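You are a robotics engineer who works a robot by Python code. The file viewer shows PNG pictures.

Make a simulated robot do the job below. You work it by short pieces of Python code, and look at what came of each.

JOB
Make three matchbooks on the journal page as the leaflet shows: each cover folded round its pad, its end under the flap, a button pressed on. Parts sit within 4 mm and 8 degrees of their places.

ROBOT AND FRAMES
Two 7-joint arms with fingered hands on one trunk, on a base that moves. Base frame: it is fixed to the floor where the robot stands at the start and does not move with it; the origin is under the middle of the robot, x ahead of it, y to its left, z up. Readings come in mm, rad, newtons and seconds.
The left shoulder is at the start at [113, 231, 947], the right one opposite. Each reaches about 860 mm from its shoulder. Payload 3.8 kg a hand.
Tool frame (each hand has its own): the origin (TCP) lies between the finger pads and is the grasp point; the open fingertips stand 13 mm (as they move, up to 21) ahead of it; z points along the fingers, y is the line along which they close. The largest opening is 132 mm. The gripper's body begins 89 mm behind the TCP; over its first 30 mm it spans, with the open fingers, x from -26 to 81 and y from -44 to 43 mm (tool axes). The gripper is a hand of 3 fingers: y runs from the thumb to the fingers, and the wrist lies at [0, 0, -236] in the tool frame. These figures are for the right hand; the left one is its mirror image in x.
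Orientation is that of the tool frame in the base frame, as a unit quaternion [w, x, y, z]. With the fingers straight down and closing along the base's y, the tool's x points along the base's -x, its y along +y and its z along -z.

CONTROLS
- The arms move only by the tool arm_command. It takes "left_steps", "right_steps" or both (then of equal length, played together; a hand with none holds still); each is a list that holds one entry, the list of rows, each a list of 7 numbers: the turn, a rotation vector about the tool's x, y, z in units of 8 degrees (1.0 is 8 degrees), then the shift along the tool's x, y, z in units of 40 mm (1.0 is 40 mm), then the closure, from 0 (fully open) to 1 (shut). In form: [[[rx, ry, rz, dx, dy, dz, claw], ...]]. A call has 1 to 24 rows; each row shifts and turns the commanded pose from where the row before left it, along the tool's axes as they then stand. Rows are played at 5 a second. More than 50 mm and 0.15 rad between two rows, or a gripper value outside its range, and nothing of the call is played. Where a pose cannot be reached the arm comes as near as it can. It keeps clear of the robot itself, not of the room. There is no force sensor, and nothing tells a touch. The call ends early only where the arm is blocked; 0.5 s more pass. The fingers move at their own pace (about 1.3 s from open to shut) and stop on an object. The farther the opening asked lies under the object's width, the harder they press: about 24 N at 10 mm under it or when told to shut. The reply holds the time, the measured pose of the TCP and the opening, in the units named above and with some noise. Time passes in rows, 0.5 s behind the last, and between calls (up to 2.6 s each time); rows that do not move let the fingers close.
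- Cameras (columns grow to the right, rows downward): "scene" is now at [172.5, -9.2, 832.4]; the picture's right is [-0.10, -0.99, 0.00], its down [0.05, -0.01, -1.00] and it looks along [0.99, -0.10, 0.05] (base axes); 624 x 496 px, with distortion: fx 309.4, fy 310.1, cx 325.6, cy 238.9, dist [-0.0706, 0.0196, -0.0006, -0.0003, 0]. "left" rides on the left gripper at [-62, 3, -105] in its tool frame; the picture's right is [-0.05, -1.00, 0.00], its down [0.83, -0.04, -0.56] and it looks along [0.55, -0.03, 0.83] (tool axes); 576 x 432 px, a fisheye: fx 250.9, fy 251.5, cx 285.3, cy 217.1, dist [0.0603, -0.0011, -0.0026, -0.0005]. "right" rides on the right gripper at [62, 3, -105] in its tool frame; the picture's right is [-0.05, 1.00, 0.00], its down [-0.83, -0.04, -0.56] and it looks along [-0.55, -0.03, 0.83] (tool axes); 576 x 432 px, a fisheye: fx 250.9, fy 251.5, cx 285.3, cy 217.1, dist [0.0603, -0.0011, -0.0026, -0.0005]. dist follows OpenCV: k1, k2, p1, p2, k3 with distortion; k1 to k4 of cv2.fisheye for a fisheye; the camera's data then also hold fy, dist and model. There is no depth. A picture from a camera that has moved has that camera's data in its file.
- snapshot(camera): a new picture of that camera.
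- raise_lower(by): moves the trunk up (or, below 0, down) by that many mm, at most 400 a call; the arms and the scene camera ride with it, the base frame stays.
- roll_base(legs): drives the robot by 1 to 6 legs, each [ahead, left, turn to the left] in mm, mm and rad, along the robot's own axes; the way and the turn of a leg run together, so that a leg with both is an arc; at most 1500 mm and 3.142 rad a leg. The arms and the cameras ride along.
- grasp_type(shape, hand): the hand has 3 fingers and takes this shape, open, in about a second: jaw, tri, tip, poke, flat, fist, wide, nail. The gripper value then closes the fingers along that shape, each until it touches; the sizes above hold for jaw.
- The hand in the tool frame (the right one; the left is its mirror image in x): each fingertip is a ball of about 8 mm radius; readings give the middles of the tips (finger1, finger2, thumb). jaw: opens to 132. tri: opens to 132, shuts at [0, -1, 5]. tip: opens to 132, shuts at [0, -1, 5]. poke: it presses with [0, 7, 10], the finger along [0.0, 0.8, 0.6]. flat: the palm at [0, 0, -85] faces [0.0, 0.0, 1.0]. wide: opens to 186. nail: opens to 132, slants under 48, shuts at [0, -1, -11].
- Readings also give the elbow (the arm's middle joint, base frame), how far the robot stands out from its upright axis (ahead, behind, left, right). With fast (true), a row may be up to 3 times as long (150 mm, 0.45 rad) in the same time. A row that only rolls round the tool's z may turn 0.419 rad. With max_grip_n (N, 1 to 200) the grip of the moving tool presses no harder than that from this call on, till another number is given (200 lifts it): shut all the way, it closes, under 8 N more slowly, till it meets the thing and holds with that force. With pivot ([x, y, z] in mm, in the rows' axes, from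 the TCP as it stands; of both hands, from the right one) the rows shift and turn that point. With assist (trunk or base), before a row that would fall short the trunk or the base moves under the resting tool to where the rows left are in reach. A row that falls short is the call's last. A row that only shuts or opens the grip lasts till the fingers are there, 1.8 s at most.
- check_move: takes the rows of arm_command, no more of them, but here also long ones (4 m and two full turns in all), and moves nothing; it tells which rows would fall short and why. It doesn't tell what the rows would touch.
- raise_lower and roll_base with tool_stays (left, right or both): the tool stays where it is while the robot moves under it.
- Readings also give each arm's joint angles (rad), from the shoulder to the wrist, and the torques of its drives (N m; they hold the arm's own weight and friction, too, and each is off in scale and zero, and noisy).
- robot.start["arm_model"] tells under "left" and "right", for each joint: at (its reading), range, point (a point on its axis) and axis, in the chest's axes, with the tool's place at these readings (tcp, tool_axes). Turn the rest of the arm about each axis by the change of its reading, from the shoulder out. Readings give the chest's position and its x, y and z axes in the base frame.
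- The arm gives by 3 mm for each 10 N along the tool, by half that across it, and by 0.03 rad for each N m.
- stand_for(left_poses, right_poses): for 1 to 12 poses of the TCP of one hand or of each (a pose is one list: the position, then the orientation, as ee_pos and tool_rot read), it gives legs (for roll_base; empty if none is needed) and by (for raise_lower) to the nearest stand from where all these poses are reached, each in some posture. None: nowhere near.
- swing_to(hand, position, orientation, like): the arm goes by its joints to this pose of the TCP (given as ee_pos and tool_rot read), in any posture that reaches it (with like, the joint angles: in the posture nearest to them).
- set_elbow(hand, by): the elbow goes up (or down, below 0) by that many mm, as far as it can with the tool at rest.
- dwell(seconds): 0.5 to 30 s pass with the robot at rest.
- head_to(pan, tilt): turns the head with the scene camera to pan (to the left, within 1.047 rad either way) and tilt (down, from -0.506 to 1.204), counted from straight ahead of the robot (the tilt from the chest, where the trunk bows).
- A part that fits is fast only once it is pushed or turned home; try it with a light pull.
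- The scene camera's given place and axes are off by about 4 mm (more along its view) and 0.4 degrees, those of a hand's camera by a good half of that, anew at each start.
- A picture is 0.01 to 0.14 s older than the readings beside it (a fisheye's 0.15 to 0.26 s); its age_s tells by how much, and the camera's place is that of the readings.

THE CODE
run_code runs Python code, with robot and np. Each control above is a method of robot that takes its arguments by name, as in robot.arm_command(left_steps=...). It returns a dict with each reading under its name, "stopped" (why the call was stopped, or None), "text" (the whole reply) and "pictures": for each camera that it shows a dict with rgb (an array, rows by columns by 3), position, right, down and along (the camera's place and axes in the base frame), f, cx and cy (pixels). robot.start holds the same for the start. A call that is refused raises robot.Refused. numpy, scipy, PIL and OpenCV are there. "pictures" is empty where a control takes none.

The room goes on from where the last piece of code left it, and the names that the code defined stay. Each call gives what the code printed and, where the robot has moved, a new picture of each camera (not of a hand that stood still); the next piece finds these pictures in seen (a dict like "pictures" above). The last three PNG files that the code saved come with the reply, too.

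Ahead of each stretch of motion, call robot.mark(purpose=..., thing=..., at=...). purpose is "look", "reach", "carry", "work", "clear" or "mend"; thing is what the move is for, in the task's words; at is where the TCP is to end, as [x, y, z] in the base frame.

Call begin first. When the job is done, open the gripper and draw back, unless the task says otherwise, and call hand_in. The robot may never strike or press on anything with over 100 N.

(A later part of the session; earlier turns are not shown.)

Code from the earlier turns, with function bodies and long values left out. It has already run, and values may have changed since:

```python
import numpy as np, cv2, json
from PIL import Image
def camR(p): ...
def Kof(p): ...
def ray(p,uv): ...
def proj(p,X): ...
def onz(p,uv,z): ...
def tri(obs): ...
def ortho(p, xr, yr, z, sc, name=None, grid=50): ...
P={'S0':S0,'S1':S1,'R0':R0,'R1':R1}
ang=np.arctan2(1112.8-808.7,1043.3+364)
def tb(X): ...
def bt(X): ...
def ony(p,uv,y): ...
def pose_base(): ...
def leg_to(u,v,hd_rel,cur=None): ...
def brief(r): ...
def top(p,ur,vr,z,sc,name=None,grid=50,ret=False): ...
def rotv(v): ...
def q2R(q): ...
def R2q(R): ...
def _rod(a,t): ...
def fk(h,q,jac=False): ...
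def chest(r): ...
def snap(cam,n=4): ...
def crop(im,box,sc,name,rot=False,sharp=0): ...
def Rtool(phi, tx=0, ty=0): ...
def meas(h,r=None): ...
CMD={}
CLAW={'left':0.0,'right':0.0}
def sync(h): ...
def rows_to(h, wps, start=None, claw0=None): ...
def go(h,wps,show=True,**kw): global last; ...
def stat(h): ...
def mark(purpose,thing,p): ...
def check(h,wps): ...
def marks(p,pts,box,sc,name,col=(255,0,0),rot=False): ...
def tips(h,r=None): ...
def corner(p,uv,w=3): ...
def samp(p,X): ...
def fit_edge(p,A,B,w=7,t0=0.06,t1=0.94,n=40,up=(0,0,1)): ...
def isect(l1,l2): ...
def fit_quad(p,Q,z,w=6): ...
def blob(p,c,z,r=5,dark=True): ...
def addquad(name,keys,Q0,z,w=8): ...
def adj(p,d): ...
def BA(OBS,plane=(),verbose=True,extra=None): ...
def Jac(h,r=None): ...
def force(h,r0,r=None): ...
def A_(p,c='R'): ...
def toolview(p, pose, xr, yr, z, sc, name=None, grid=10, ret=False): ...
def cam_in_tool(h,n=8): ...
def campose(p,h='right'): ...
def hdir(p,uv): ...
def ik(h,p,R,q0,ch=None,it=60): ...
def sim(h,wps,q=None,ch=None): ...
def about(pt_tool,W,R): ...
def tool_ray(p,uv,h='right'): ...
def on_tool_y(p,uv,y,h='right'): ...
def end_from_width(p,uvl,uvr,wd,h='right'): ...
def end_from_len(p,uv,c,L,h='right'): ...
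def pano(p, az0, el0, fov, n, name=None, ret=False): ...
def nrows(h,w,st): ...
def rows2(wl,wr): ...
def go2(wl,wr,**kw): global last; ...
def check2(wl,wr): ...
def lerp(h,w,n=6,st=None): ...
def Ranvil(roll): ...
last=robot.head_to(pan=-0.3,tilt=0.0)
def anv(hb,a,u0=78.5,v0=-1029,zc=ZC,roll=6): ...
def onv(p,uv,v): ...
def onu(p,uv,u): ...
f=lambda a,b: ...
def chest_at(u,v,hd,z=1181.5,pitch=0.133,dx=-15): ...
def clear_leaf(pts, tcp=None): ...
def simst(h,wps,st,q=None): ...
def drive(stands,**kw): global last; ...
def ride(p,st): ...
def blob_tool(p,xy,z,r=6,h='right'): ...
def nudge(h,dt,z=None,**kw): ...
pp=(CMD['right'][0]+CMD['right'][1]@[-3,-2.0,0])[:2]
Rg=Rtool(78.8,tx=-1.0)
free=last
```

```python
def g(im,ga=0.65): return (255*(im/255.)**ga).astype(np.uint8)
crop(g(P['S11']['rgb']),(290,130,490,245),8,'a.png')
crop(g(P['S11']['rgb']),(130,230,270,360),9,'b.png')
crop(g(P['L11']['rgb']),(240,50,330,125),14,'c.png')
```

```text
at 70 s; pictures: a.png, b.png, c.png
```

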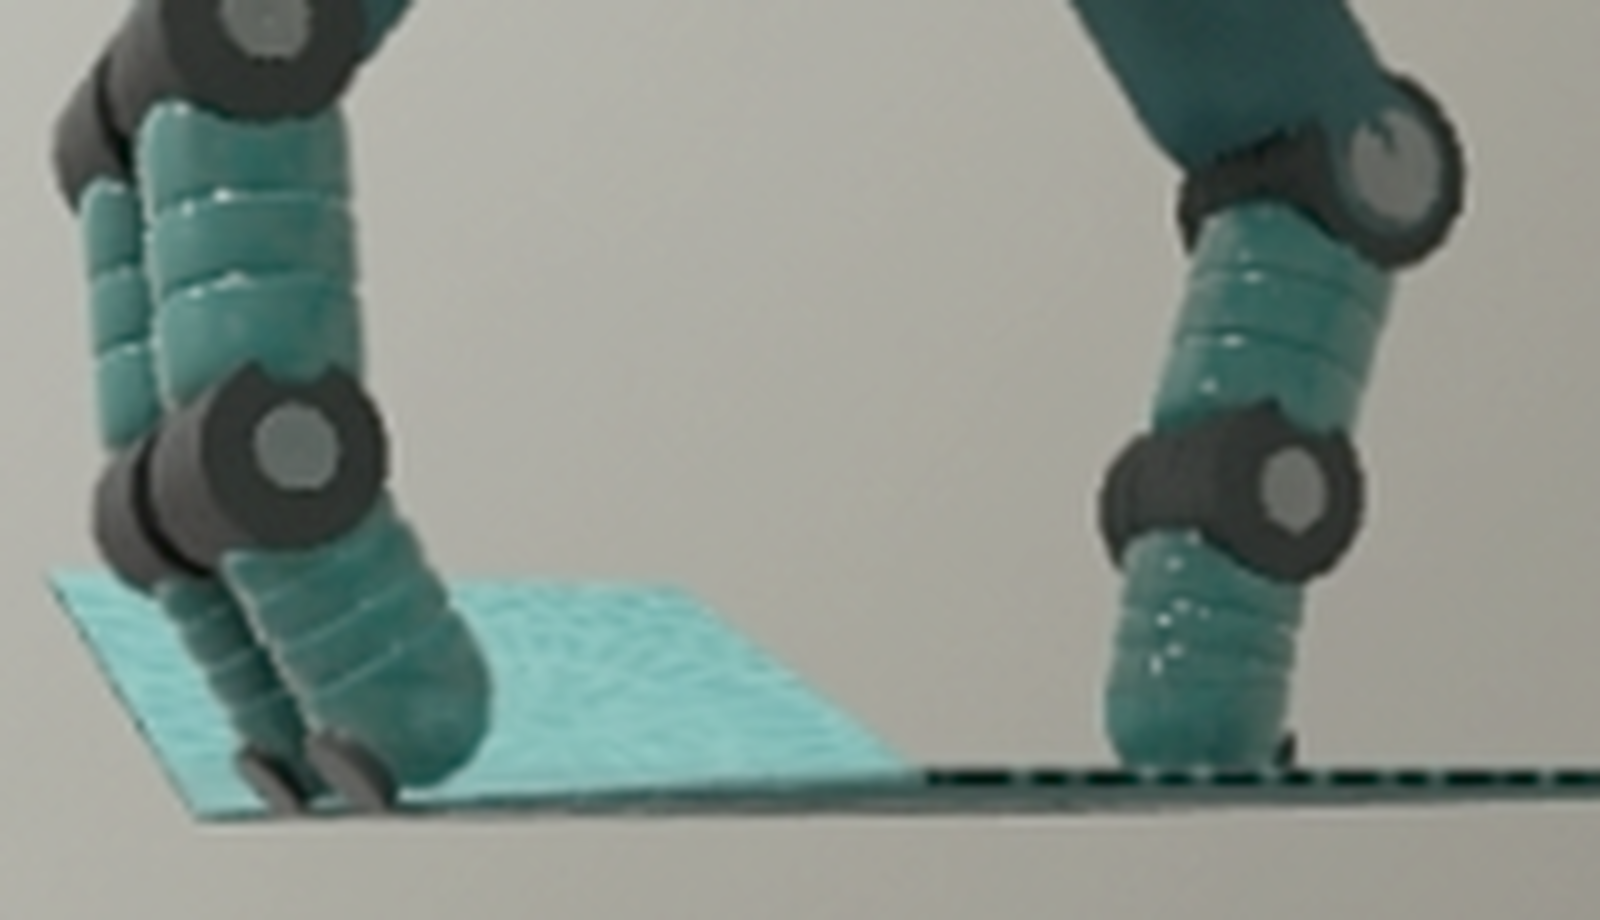

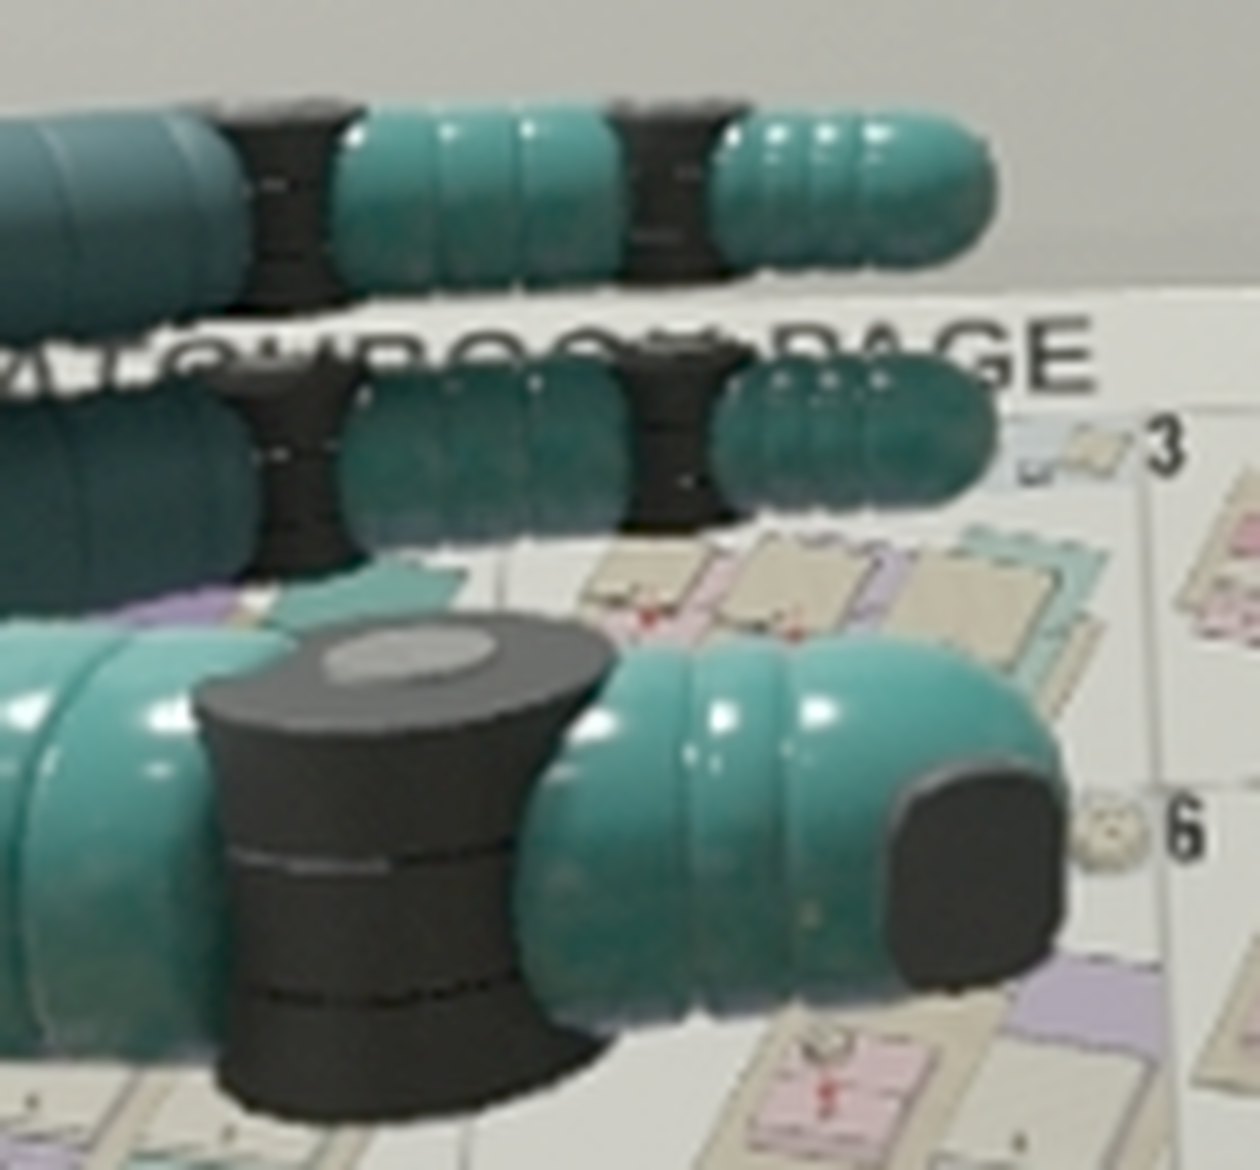

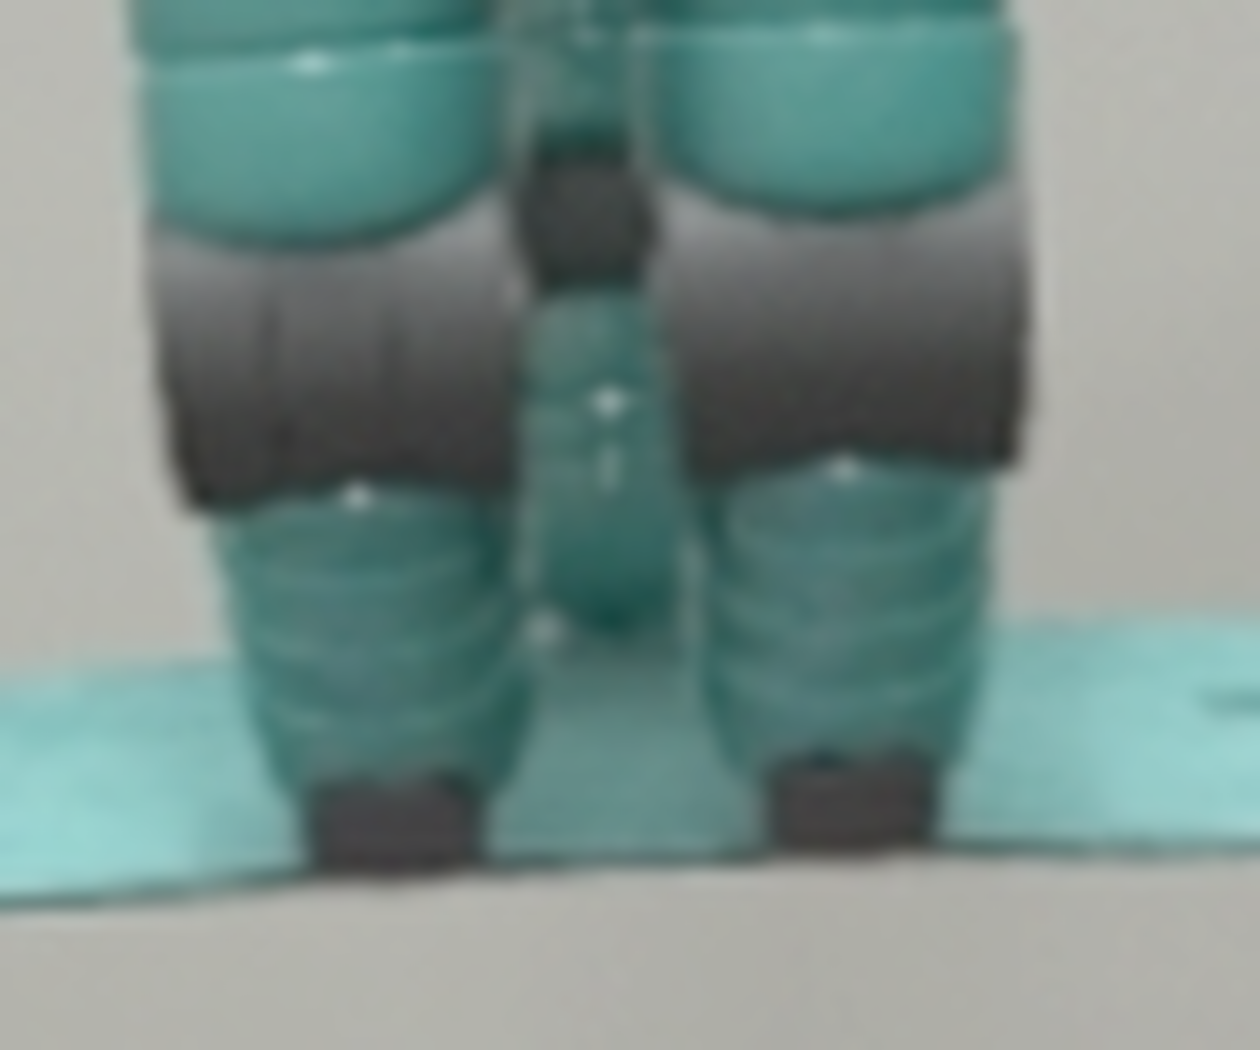

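```python
mark('mend','purple cover',[347,-461,816])
Rd=Rtool(78.8,tx=-4)
go('right',[dict(p=np.r_[pp,816],n=2),dict(p=[349,-484,829],R=Rd,c=1-82/132,n=3),dict(n=1)],show=False); free=last
go('right',[dict(p=[349,-483,816],n=3)]); print(force('right',free))
go('right',[dict(p=[346,-461,816],n=4),dict(p=[346,-461,826],n=2)])
P['R26']=snap('right',3)
top(A_(P['R26']),(240,520),(-620,-380),801.5,4,'a.png',20)
```

```text
t 73.0 right tcp [ 349.  -483.7  817.3] err [ 0.  -0.7  1.3] roterr [-0.2  0.  -0.2] open 80.3 tips [[12.3, 48.9, 4.9], [-11.5, 48.7, 5.1], [-0.1, -50.6, 4.6]] 
   q [1.415, 1.422, -1.766, 1.888, 1.513, -0.906, 0.18] tau [10.63, 4.5, 5.51, 1.09, -0.08, -0.07, 0.08] elbow [ 312. -745. 1224.] chest [-201. -528. 1182.]
[0.358 0.176 1.748]
t 74.5 right tcp [ 345.8 -461.7  826.4] err [-0.2 -0.7  0.4] roterr [-0.2  0.1 -0.2] open 81.1 tips [[12.3, 48.9, 4.9], [-11.5, 48.7, 5.1], [-0.1, -50.6, 4.6]] 
   q [1.438, 1.379, -1.742, 1.869, 1.529, -0.942, 0.206] tau [11.58, 4.74, 6.09, 0.94, -0.22, 0.14, 0.07] elbow [ 311. -728. 1222.] chest [-201. -528. 1182.]
at 75 s; pictures: scene, right, a.png
```

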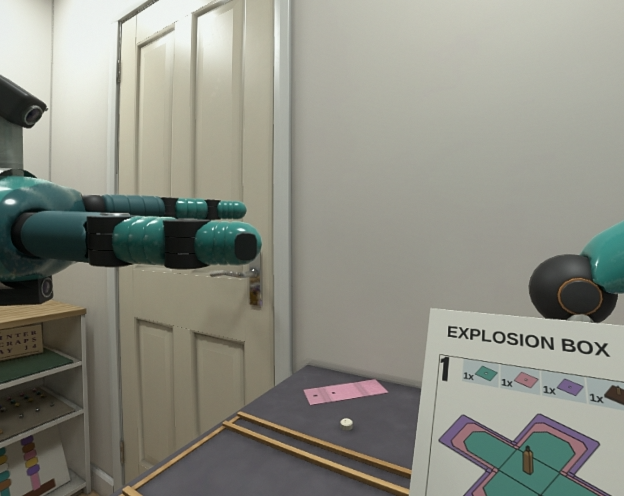

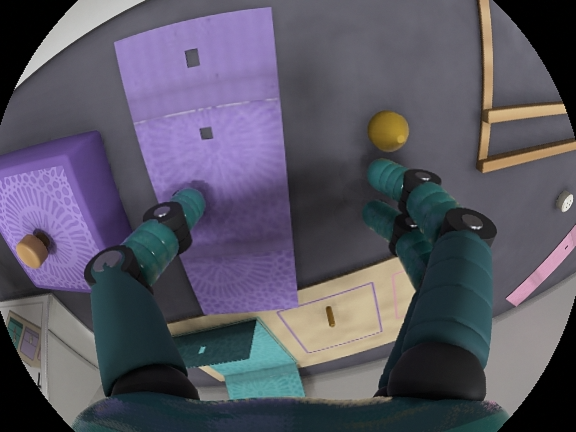

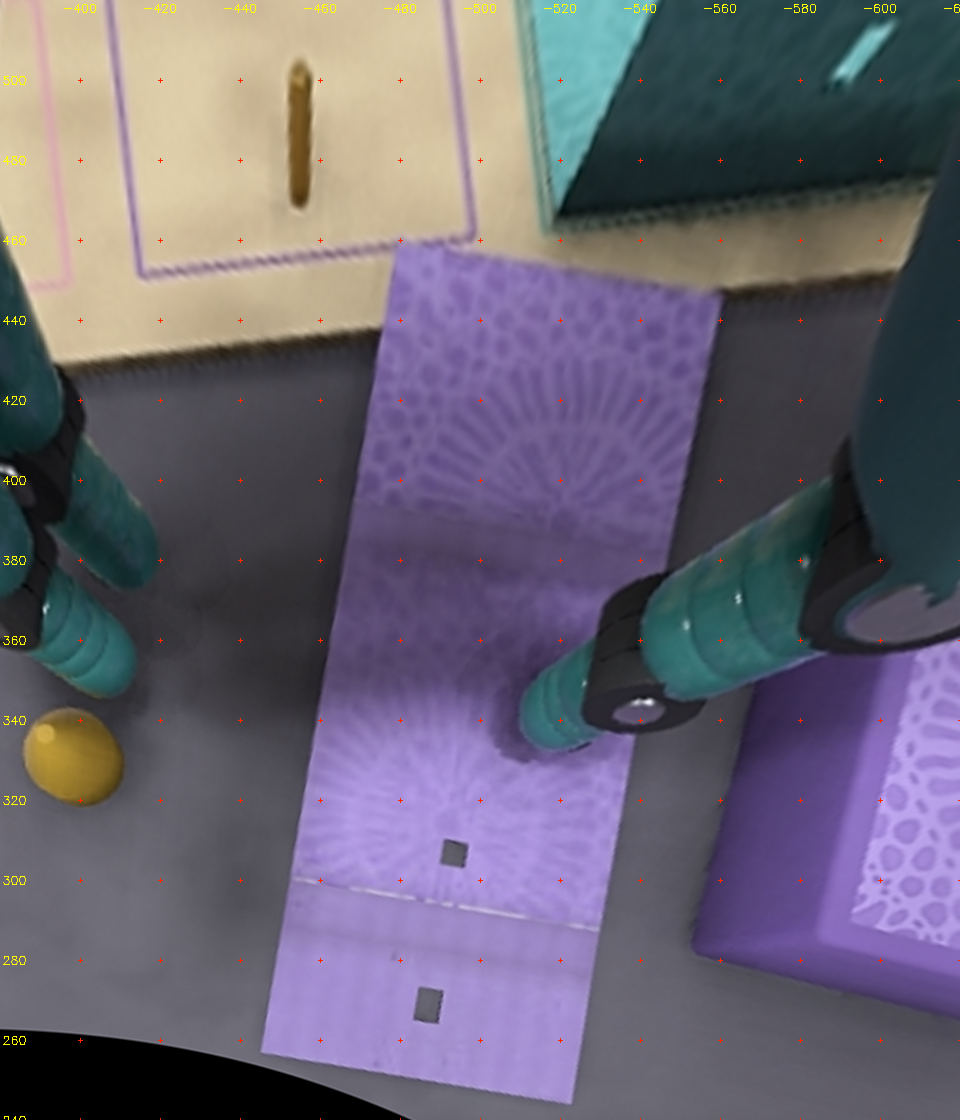

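```python
Rg=Rtool(80.7,tx=-0.5); pp=(np.array([335.5,-498.3,0])+Rg@[0,2.0,0])[:2]
mark('mend','purple cover',np.r_[pp,808])
go('right',[dict(p=np.r_[pp,824],R=Rg,c=1-69/132,n=3),dict(p=np.r_[pp,818],n=2)]); free=last
P['R27']=snap('right',2)
toolview(A_(P['R27']),campose(P['R27']),(-60,50),(-80,70),16,7,'a.png')
```

```text
t 76.0 right tcp [ 336.1 -497.4  817.9] err [ 0.3 -1.1 -0.1] roterr [ 0.  -0.1 -0.3] open 69.0 tips [[11.7, 42.9, 3.7], [-12.4, 43.1, 2.9], [-0.4, -43.2, 2.4]] 
   q [1.412, 1.428, -1.761, 1.925, 1.503, -0.967, 0.182] tau [10.5, 4.86, 5.78, 1.25, -0.25, 0.05, 0.15] elbow [ 313. -744. 1222.] chest [-201. -528. 1182.]
at 76 s; pictures: scene, right, a.png
```

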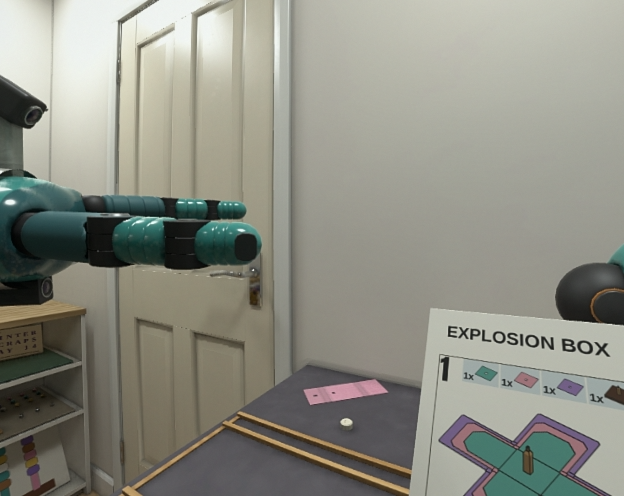

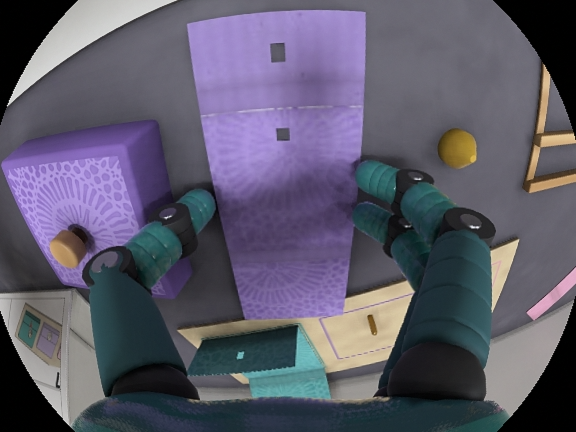

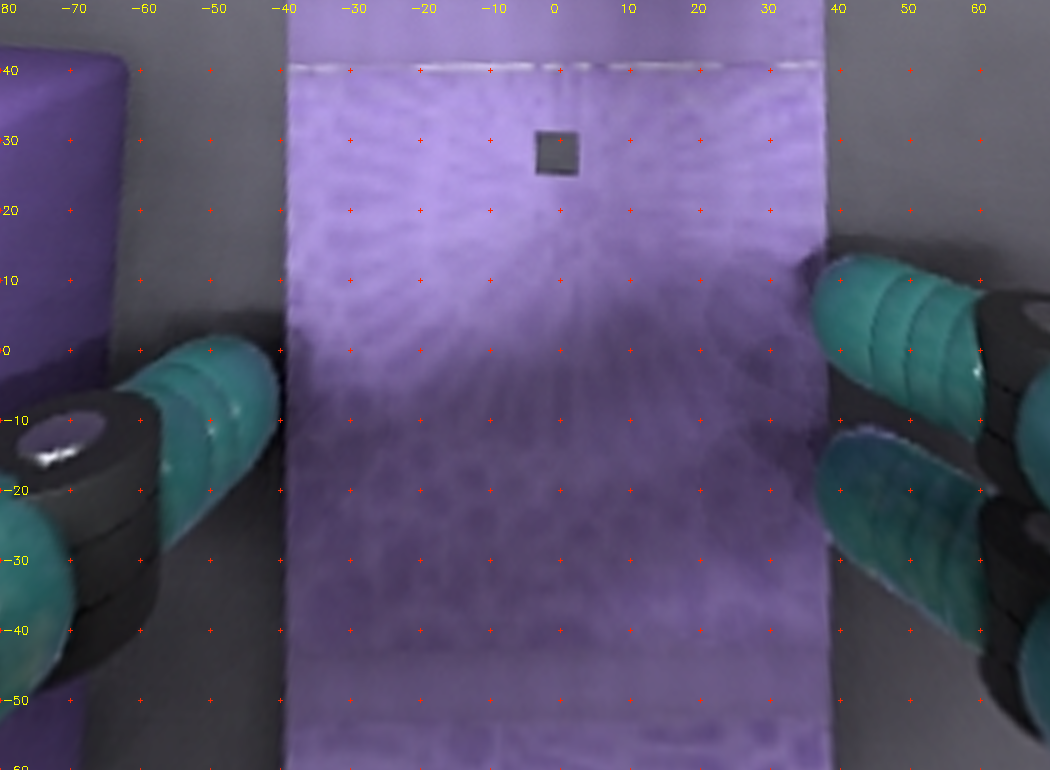

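```python
pp=(CMD['right'][0]+CMD['right'][1]@[0,1.3,0])[:2]
go('right',[dict(p=np.r_[pp,815]),dict(p=np.r_[pp,807.5],n=2)]); print(force('right',free))
for o,z in((64.5,805),(60,802.5),(55,801)):
    go('right',[dict(p=np.r_[pp,z+0.7]),dict(p=np.r_[pp,z],c=1-o/132,n=2)]); print(force('right',free))
    if last['right_opening']>o+2.5: break
P['R28']=snap('right',2)
toolview(A_(P['R28']),campose(P['R28']),(-60,50),(-80,70),campose(P['R28'])[0][2]-802,7,'a.png')
```

```text
t 76.9 right tcp [ 336.2 -494.8  812.3] err [0.1 0.3 4.8] roterr [ 0.1 -0.  -0.5] open 68.5 tips [[11.7, 42.9, 3.7], [-11.6, 41.5, 2.9], [-0.4, -43.2, 2.4]] 
   q [1.398, 1.41, -1.761, 1.909, 1.494, -0.956, 0.185] tau [8.18, 3.65, 3.96, 1.57, -0.1, 0.19, 0.06] elbow [ 312. -742. 1218.] chest [-202. -529. 1182.]
[ 0.697 -0.567  7.16 ]
t 78.2 right tcp [ 336.4 -495.9  809.9] err [ 0.4 -0.9  4.9] roterr [-0.4 -0.2 -0.3] open 65.2 tips [[11.7, 36.6, 0.2], [-11.7, 37.1, 1.7], [-0.6, -39.0, -1.0]] 
   q [1.398, 1.405, -1.761, 1.908, 1.492, -0.962, 0.19] tau [8.5, 2.37, 4.22, 1.43, -0.28, 0.81, 0.19] elbow [ 313. -740. 1215.] chest [-202. -529. 1182.]
[-0.047 -3.216 10.299]
t 78.9 right tcp [ 336.6 -495.2  808.7] err [ 0.6 -0.1  6.2] roterr [-0.6  0.1 -0.4] open 64.3 tips [[12.1, 36.4, 0.2], [-11.6, 36.2, 0.3], [-0.3, -40.5, -1.4]] 
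   q [1.396, 1.4, -1.761, 1.901, 1.494, -0.963, 0.188] tau [8.01, 2.5, 3.87, 0.87, -0.5, 0.97, 0.09] elbow [ 311. -738. 1216.] chest [-203. -530. 1182.]
[-1.306 -3.803 12.883]
at 79 s; pictures: scene, right, a.png
```

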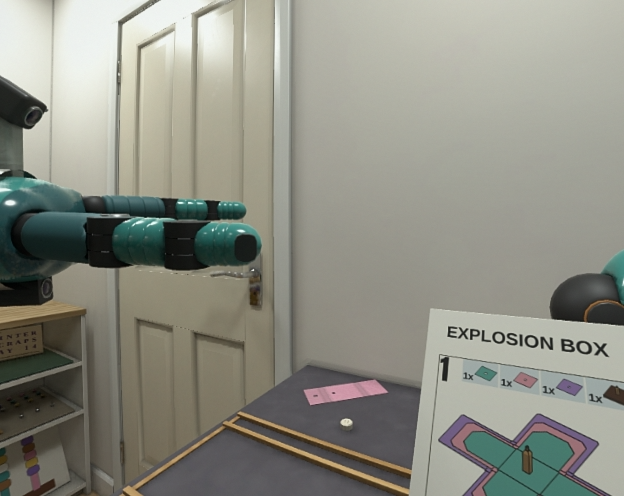

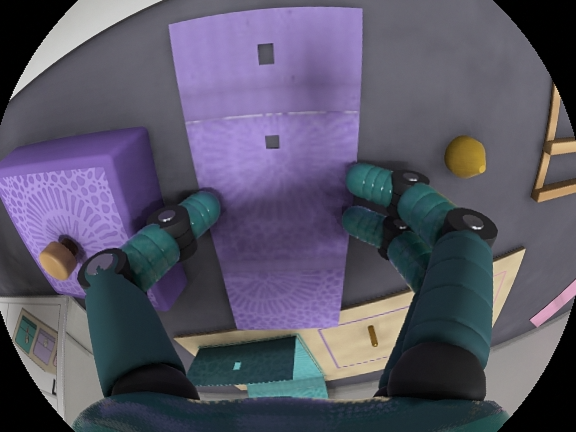

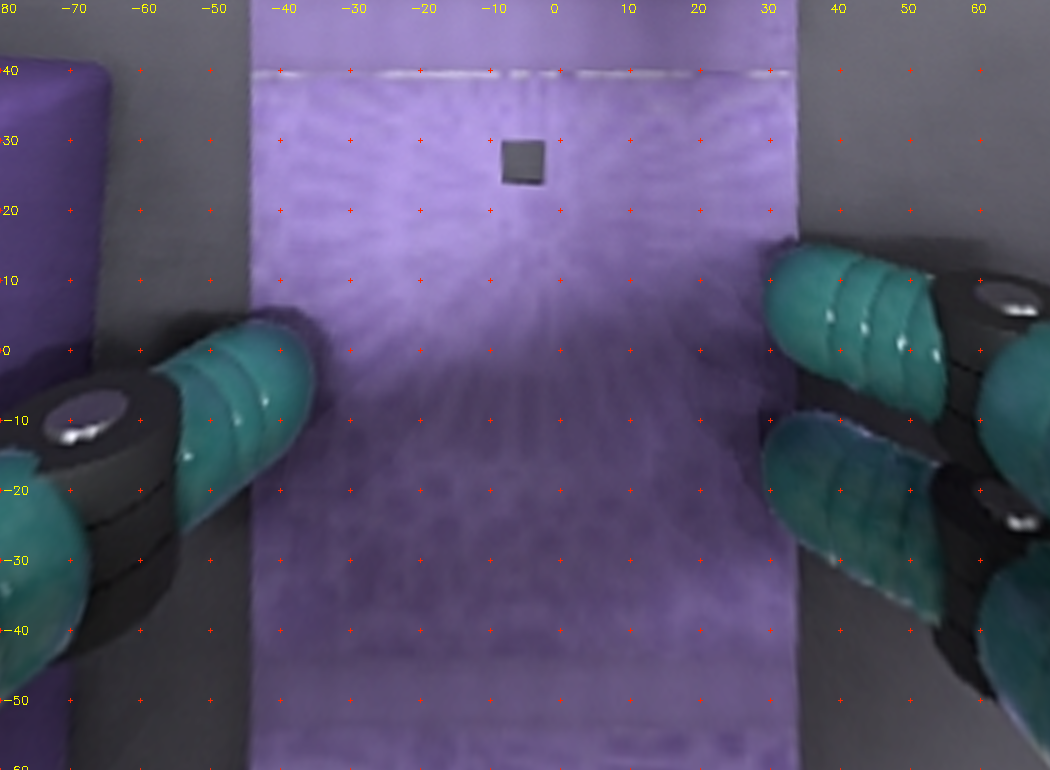

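```python
mark('carry','purple cover',[pp[0]-8,pp[1]+10,835])
go('right',[dict(p=np.r_[pp,805],c=1-55/132),dict(p=np.r_[pp,811]),dict(p=[pp[0]-3,pp[1]+1,820],n=2),dict(p=[pp[0]-8,pp[1]+10,835],n=2)])
P['R29']=snap('right',2)
toolview(A_(P['R29']),campose(P['R29']),(-125,90),(-70,70),8,5,'a.png')
```

```text
t 80.6 right tcp [ 329.1 -485.7  835.6] err [ 1.1 -0.6  0.6] roterr [ 0.2 -0.2 -0.4] open 64.4 tips [[12.1, 36.4, 0.2], [-11.6, 36.2, 0.3], [-0.3, -40.5, -1.4]] 
   q [1.471, 1.428, -1.766, 1.96, 1.52, -1.0, 0.218] tau [10.62, 4.09, 6.24, 1.1, -0.12, -0.1, 0.12] elbow [ 311. -736. 1233.] chest [-201. -528. 1182.]
at 81 s; pictures: scene, right, a.png
```

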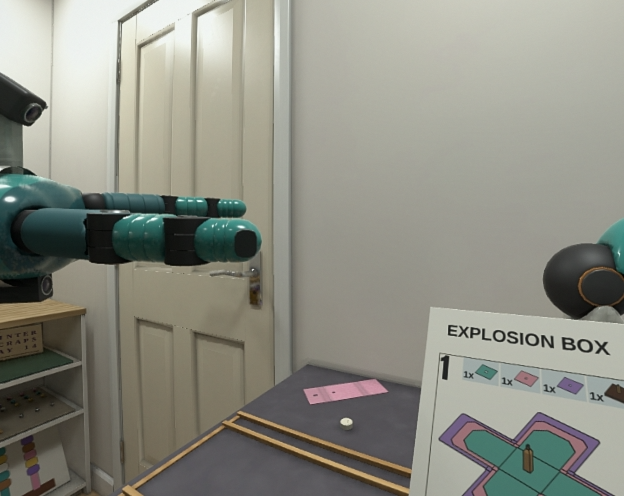

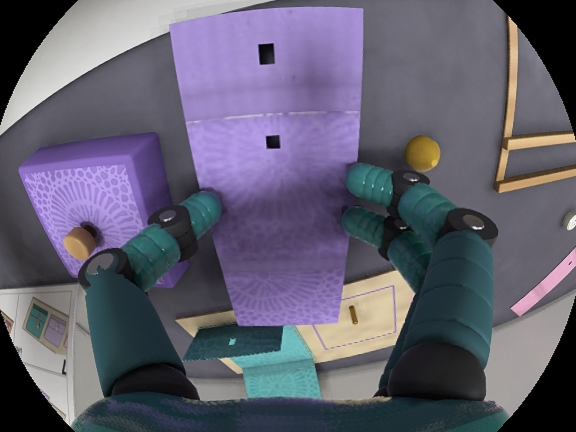

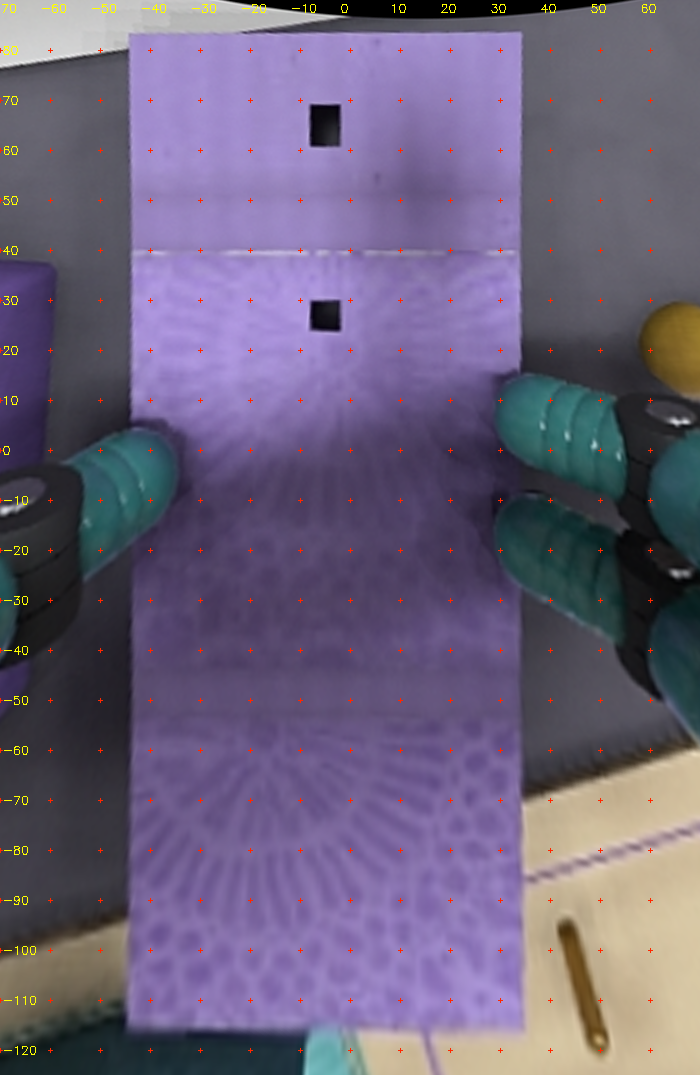

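```python
def anvil_wps(C,phi,half,wid,roll=7,shift=-3.5,inset=20):
    Rr=Rtool(phi); a=-Rr[:,0]; b=Rr[:,1]; Rl=Rtool(phi-90,ty=-90)@rotv([0,0,np.radians(roll)])
    def w(hb,da,out=0,sh=0,**kw): return dict(dict(p=C+b*(wid/2-inset+5+out)+a*(0.6+sh)+[0,0,hb+6],R=Rl,c=max(0,1-(2*(half+da)-17)/132),step=14),**kw)
    pre=w(-42,18.5,out=75,step=42)
    stroke=[w(-42,18.5,step=35),w(-8,18.5),w(7,18.5,sh=shift/2),w(16,11.5,sh=shift,n=2),w(16,11.5,sh=shift)]
    rel=[w(10,40,sh=shift/2,n=4),w(-4,40,out=10,n=1,step=30),w(-6,40,out=85,step=42)]
    return pre,stroke,rel
C=np.array([262,-298,1150.]); phi=134.6; Rr=Rtool(phi); pr=about([-2,-5,8],C,Rr)
pre,stroke,rel=anvil_wps(C,phi,41.5,78.3)
wr=[dict(p=[345,-440,980],R=Rtool(98)),dict(p=[325,-345,1130],R=Rtool(122)),dict(p=pr,R=Rr)]
wl=[{},dict(p=(CMD['left'][0]+pre['p'])/2,c=pre['c']),pre]
simst('right',wr,(-188.4,-516.8,44.6)); simst('left',[pre]+stroke,(-188.4,-516.8,44.6))
print(check2(wl,wr))
```

```text
[ 345 -440  980] q [ 1.74  1.44 -1.64  1.88  1.79 -1.32 -0.18] e 0.0 elbow [ 303. -729. 1283.] wrist [ 345. -440. 1216.] sh [  -3. -665. 1199.] leaf 148
[ 325 -345 1130] q [ 1.98  1.17 -1.5   1.54  1.97 -1.65 -0.58] e 0.0 elbow [ 292. -640. 1330.] wrist [ 325. -345. 1366.] sh [  -4. -665. 1203.] leaf 204
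[ 257. -296. 1158.] q [ 2.05  1.02 -1.45  1.52  2.01 -1.69 -0.62] e 0.1 elbow [ 276. -591. 1346.] wrist [ 257. -296. 1394.] sh [  -5. -665. 1205.] leaf 206
[ 193. -227. 1114.] q [ 0.97  0.67 -0.63  1.66 -0.88  0.75 -2.78] e 0.0 elbow [-261.  -55. 1034.] wrist [  27.  -59. 1114.] sh [-341. -330. 1185.] leaf 216
[ 245. -280. 1114.] q [ 1.08  0.53 -0.74  1.59 -0.96  0.64 -2.74] e 0.1 elbow [-208.  -73. 1039.] wrist [  79. -112. 1114.] sh [-340. -329. 1187.] leaf 154
[ 245. -280. 1148.] q [ 1.14  0.56 -0.74  1.61 -0.96  0.62 -2.66] e 0.0 elbow [-203.  -64. 1061.] wrist [  79. -112. 1148.] sh [-339. -329. 1188.] leaf 167
[ 244. -282. 1163.] q [ 1.17  0.57 -0.74  1.62 -0.96  0.61 -2.62] e 0.0 elbow [-201.  -60. 1071.] wrist [  78. -113. 1163.] sh [-339. -329. 1188.] leaf 174
[ 243. -283. 1172.] q [ 1.19  0.59 -0.75  1.64 -0.97  0.6  -2.59] e 0.1 elbow [-201.  -57. 1078.] wrist [  77. -115. 1172.] sh [-338. -329. 1188.] leaf 179
[ 243. -283. 1172.] q [ 1.19  0.59 -0.75  1.64 -0.97  0.6  -2.59] e 0.1 elbow [-201.  -57. 1078.] wrist [  77. -115. 1172.] sh [-338. -329. 1188.] leaf 179
12 rows
every row is in reach
left fingertips at the last pose, as now bent (base frame): [[1088.0, 241.0, 1135.0], [1090.0, 243.0, 1111.0], [1007.0, 117.0, 1105.0]]
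right fingertips at the last pose, as now bent (base frame): [[1087.0, 138.0, 1159.0], [1100.0, 158.0, 1159.0], [1157.0, 107.0, 1160.0]]
at 81 s; pictures: scene
```

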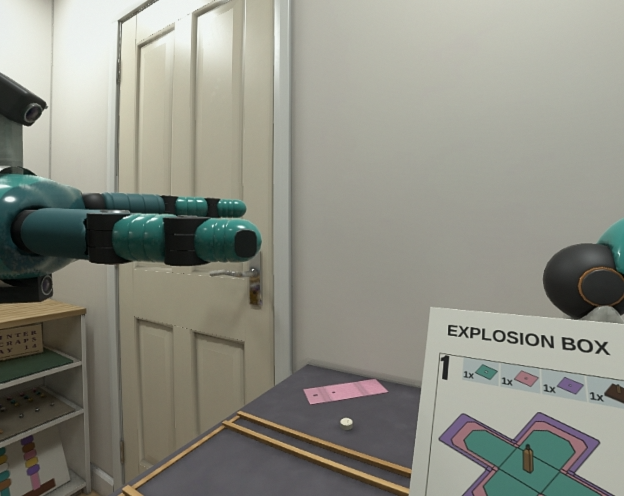

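```python
mark('carry','purple cover',pr)
go2(wl,wr)
P['L30']=snap('left',1)
mark('work','purple cover',stroke[-1]['p'])
go('left',stroke)
P['L31']=snap('left',1); P['R31']=snap('right',1); P['S31']=snap('scene',1)
Image.fromarray(np.hstack([P['L30']['rgb'],P['R31']['rgb']])).save('a.png')
```

```text
t 83.4 left tcp [ 193.8 -227.5 1113.8] err [ 1.  -0.5 -0.2] roterr [ 0.2 -0.  -0.1] open 103.1 tips [[-12.5, 58.6, 5.8], [11.9, 58.8, 5.9], [0.2, -60.9, 4.0]] 
   q [0.986, 0.654, -0.628, 1.651, -0.894, 0.763, -2.777] tau [13.52, 5.24, 6.48, 3.33, 0.52, -0.53, 0.0] elbow [-260.  -58. 1031.] chest [-200. -527. 1182.]
t 83.4 right tcp [ 257.  -296.2 1159.3] err [-0.  -0.3  1.3] roterr [-0.1  0.1 -0.3] open 64.4 tips [[12.1, 36.4, 0.2], [-11.6, 36.2, 0.3], [-0.3, -40.5, -1.4]] 
   q [2.053, 1.025, -1.443, 1.517, 2.012, -1.703, -0.616] tau [14.43, 2.9, 6.63, -0.52, -0.11, 0.07, 0.08] elbow [ 278. -589. 1348.] chest [-200. -527. 1182.]
t 86.0 left tcp [ 242.8 -282.4 1172.6] err [-0.1  0.5  0.6] roterr [ 0.2  0.1 -0. ] open 52.2 tips [[-11.8, 34.7, 5.0], [11.9, 34.7, 4.6], [0.7, -33.6, 4.3]] 
   q [1.197, 0.572, -0.742, 1.618, -0.967, 0.614, -2.599] tau [14.59, 3.32, 6.95, 2.1, 0.49, -0.55, -0.09] elbow [-200.  -61. 1079.] chest [-200. -529. 1181.]
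at 86 s; pictures: scene, right, left, a.png
```

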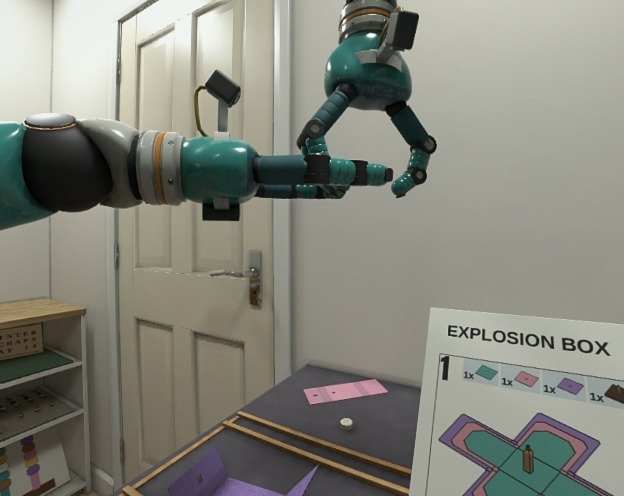

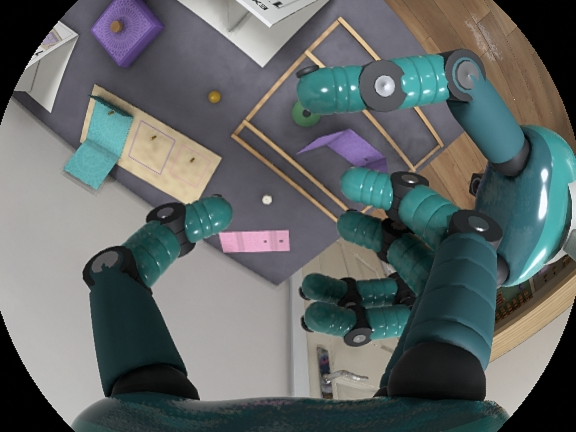

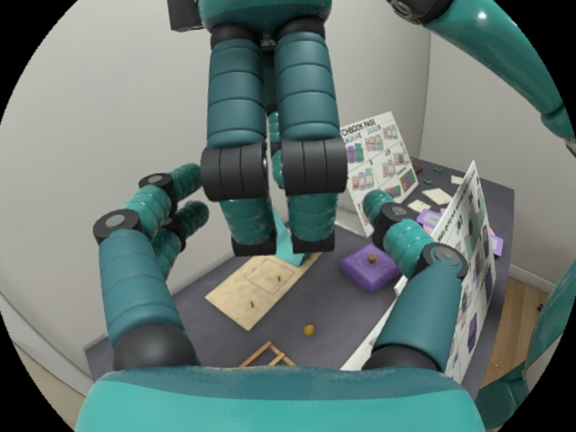

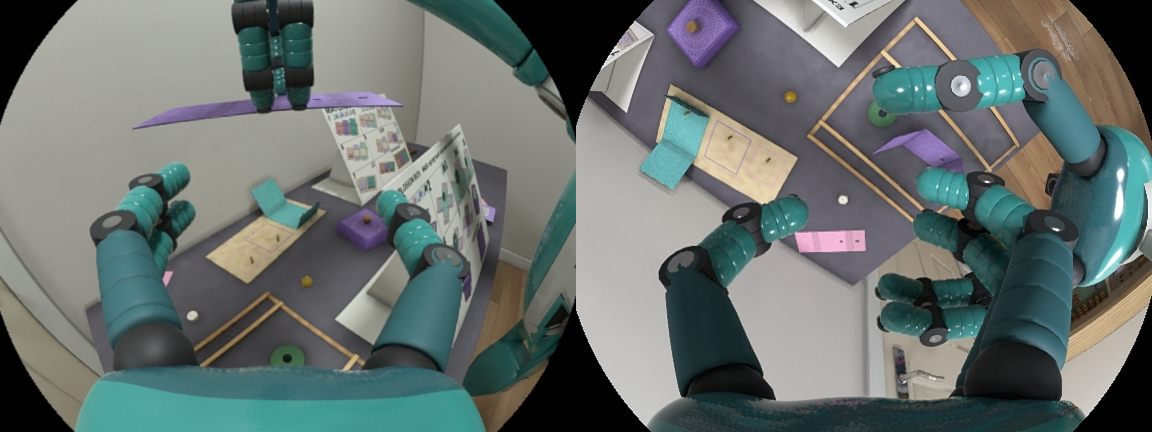

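```python
last=robot.head_to(pan=-0.05,tilt=0.5)
P['S32']=snap('scene',4); P['R32']=snap('right',3)
top(A_(P['R32']),(60,640),(-420,20),801,2,'a.png',50)
crop(P['S32']['rgb'],(100,170,420,400),4.5,'b.png')
```

```text
at 88 s; pictures: scene, a.png, b.png
```

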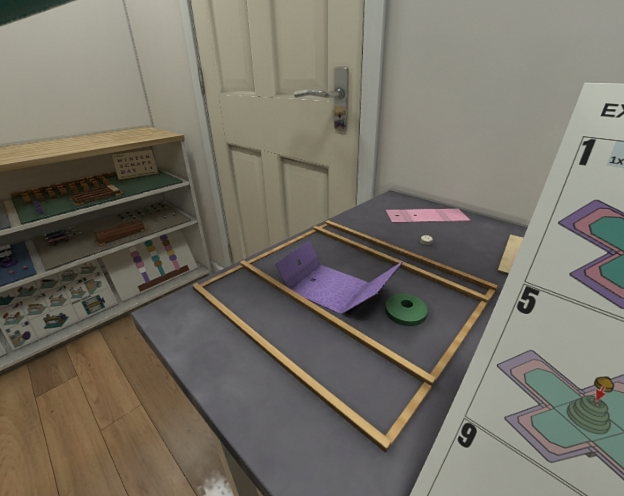

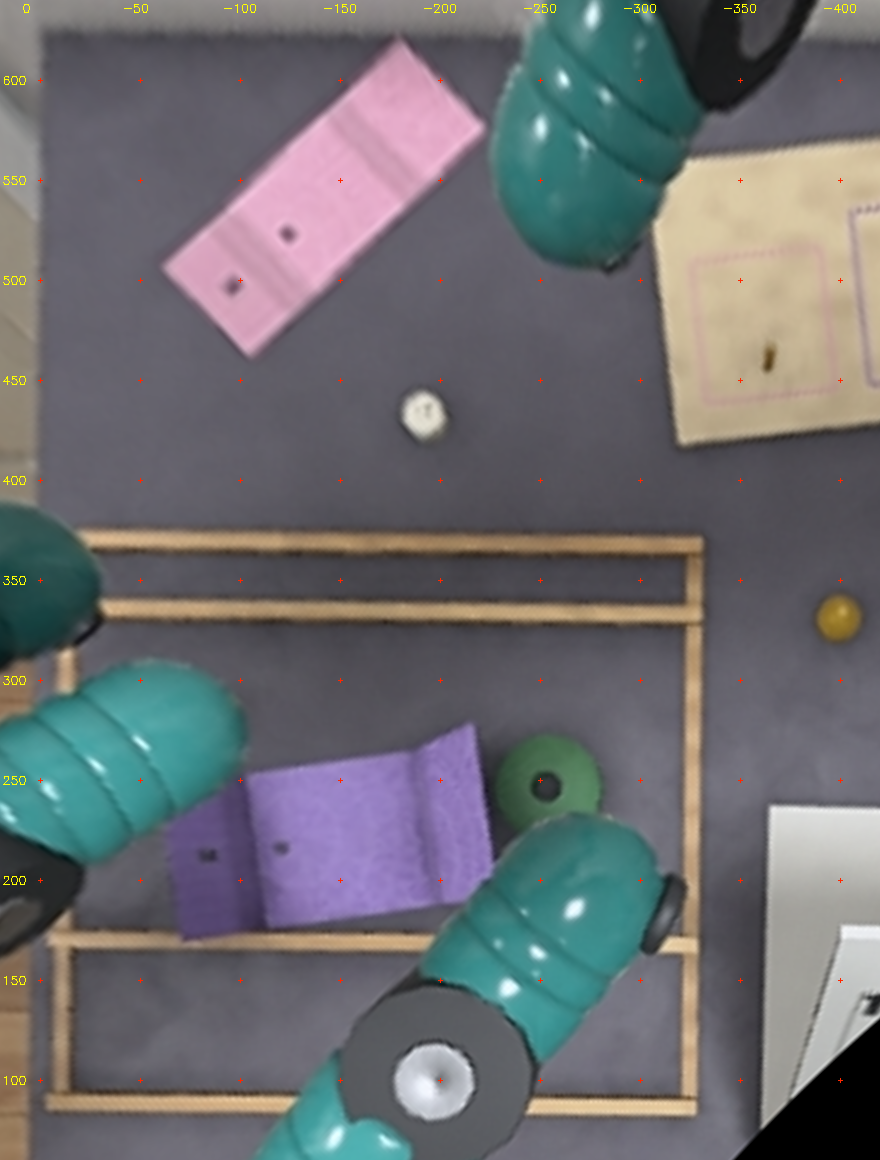

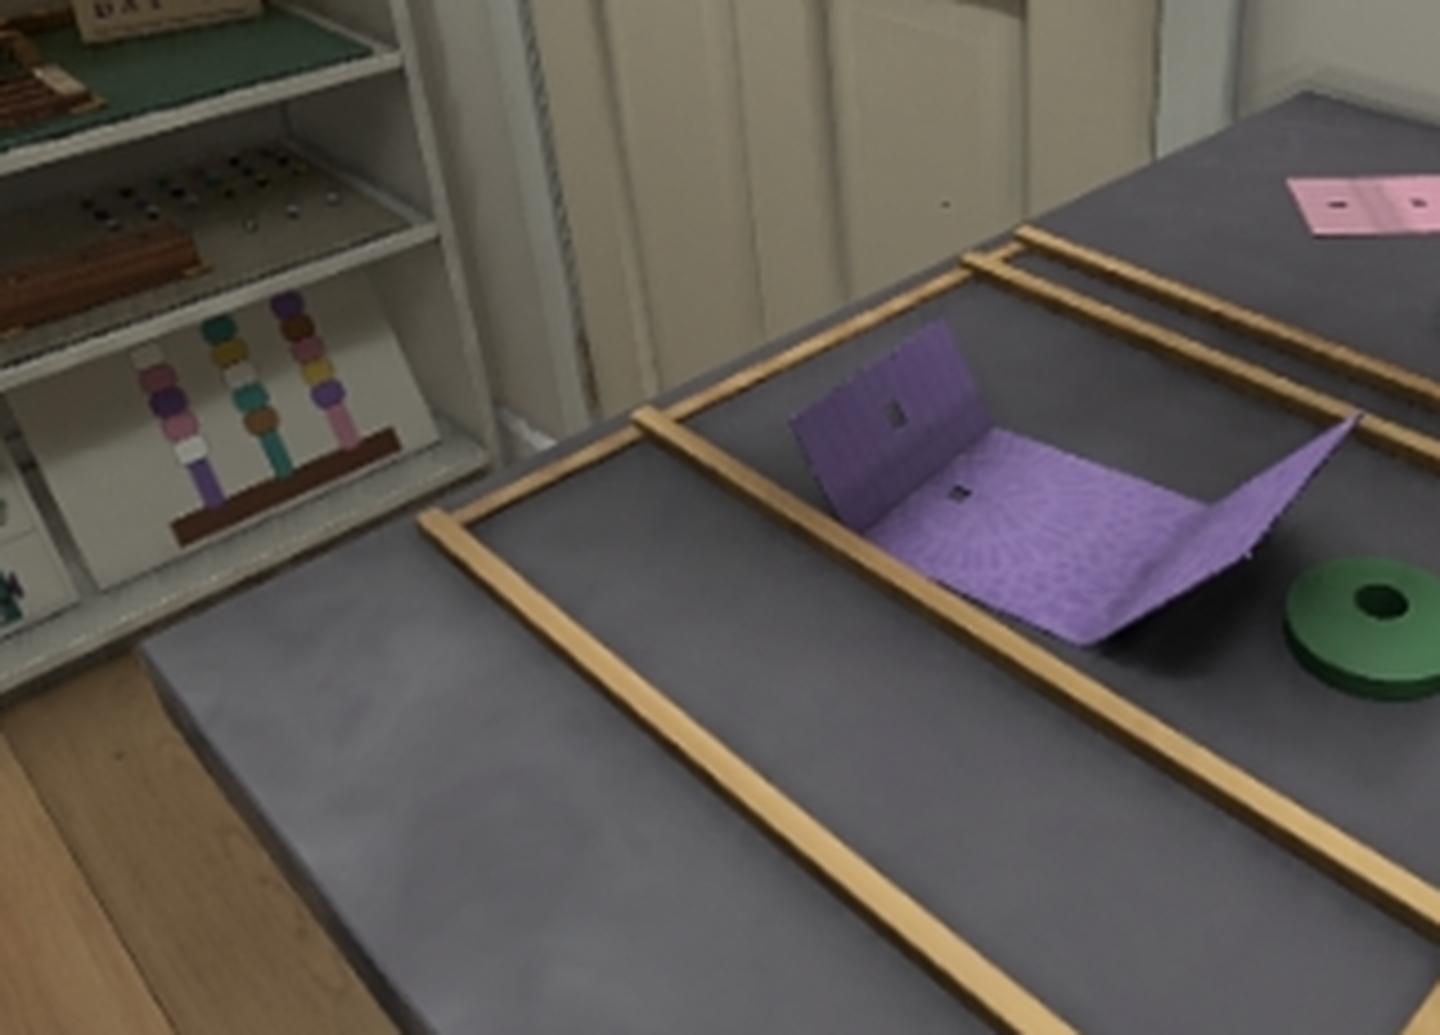

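```python
Sc=A_(P['S32'],'S'); Rc_=A_(P['R32']); fs=lambda a,b:(100+a/4.5-.5,170+b/4.5-.5)
rp=lambda u,v:proj(Rc_,bt([u,v,801]))
pts={}
for n,a,b in [('flapN',(792,418),(170,-71)),('cr1F',(995,428),(253.5,-104)),('cr2N',(1085,645),(188.5,-197)),('endF',(1360,412),(278.5,-216)),('endN',(1250,555),(200,-227)),('hole',(958,493),(216,-120.5)),('slot',(895,413),(212.5,-84))]:
    X,e=tri([(Sc,fs(*a)),(Rc_,rp(*b))]); pts[n]=tb(X); print(n,tb(X).round(1),e)
print(tb(onz(Sc,fs(945,318),pts['flapN'][2])))
```

```text
flapN [173.5 -92.7 838.6] [array([-0., -0.]), array([-0., -0.])]
cr1F [ 253.2 -102.6  799.9] [array([0.5, 0.2]), array([0.4, 0.2])]
cr2N [ 188.3 -196.6  801. ] [array([0.3, 0.1]), array([0.2, 0.1])]
endF [ 271.1 -228.8  851.6] [array([0.3, 0.1]), array([0.2, 0.1])]
endN [ 201.3 -237.9  846.8] [array([-0.1, -0. ]), array([-0., -0.])]
hole [ 215.9 -120.3  801.3] [array([0.2, 0.1]), array([0.1, 0.1])]
slot [212.4 -95.9 823.1] [array([0.1, 0.1]), array([0.1, 0. ])]
[248.728 -83.111 838.65 ]
at 88 s; pictures: none, as the robot has not moved
```

```python
print('shelf floor',tb(onz(Sc,[(5,378),(110,325),(215,275)],0)))
def rob(x,y,z):
    b=pose_base(); return np.r_[tb(b[:2]),0]+rotv([0,0,b[2]-ang])@np.array([x,y,z])
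pl,Rl=CMD['left']; bdir=-Rl[:,2]
park=rob(340,130,1130)
mark('mend','purple cover',park)
go2([dict(p=pl+bdir*20,c=0.3,n=2),dict(p=pl+bdir*90,c=0.4),dict(p=park,c=0.45)],[{},dict(c=0.3),dict(c=0.0)])
last=robot.grasp_type(shape='jaw',hand='right'); CLAW['right']=0.0
ST=(-170,-205,45)
mark('mend','purple cover',ride(CMD['right'][0],ST))
drive([ST])
```

```text
shelf floor [[-354.685 1124.461    0.   ]
 [  49.369 1140.776    0.   ]
 [ 632.251 1135.457    0.   ]]
t 90.3 left tcp [ -37.7 -185.4 1127.9] err [-0.3 -0.1 -2.1] roterr [0.2 0.  0. ] open 72.6 tips [[-12.5, 44.1, 5.0], [11.8, 44.7, 6.0], [0.0, -46.5, 4.5]] 
   q [0.361, 0.983, -0.031, 2.115, -0.726, 1.021, -2.726] tau [7.91, 8.14, 5.63, 2.07, 0.84, -0.41, -0.13] elbow [-470.  -90. 1012.] chest [-201. -528. 1182.]
t 90.3 right tcp [ 259.2 -296.1 1158.5] err [ 2.1 -0.3  0.5] roterr [-0.1  0.1  0.1] open 131.5 tips [[12.3, 73.8, 5.3], [-11.5, 73.4, 5.2], [0.7, -75.2, 5.5]] 
   q [2.046, 1.025, -1.443, 1.513, 2.011, -1.7, -0.627] tau [14.45, 1.97, 6.29, -0.88, -0.17, -0.03, 0.03] elbow [ 276. -591. 1348.] chest [-201. -528. 1182.]
t 98.1 stopped stopped in leg 1: the robot was blocked (the scanner: something stands in the base's way); the commanded pose is now the measured one base uv [-177.9 -232.5] hd 45.5 chest z 1181.6 out [524.0, 280.0, 582.0, 453.0]
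  left tcp [ -26.2   98.9 1128.5] open 72.6 jaw q [0.361, 0.981, -0.031, 2.114, -0.724, 1.023, -2.728] elbow [-458.  194. 1008.]
  right tcp [ 269.3  -10.4 1159.5] open 131.5 jaw q [2.046, 1.023, -1.443, 1.513, 2.011, -1.7, -0.628] elbow [ 290. -306. 1344.]
at 98 s; pictures: scene, right, left
```

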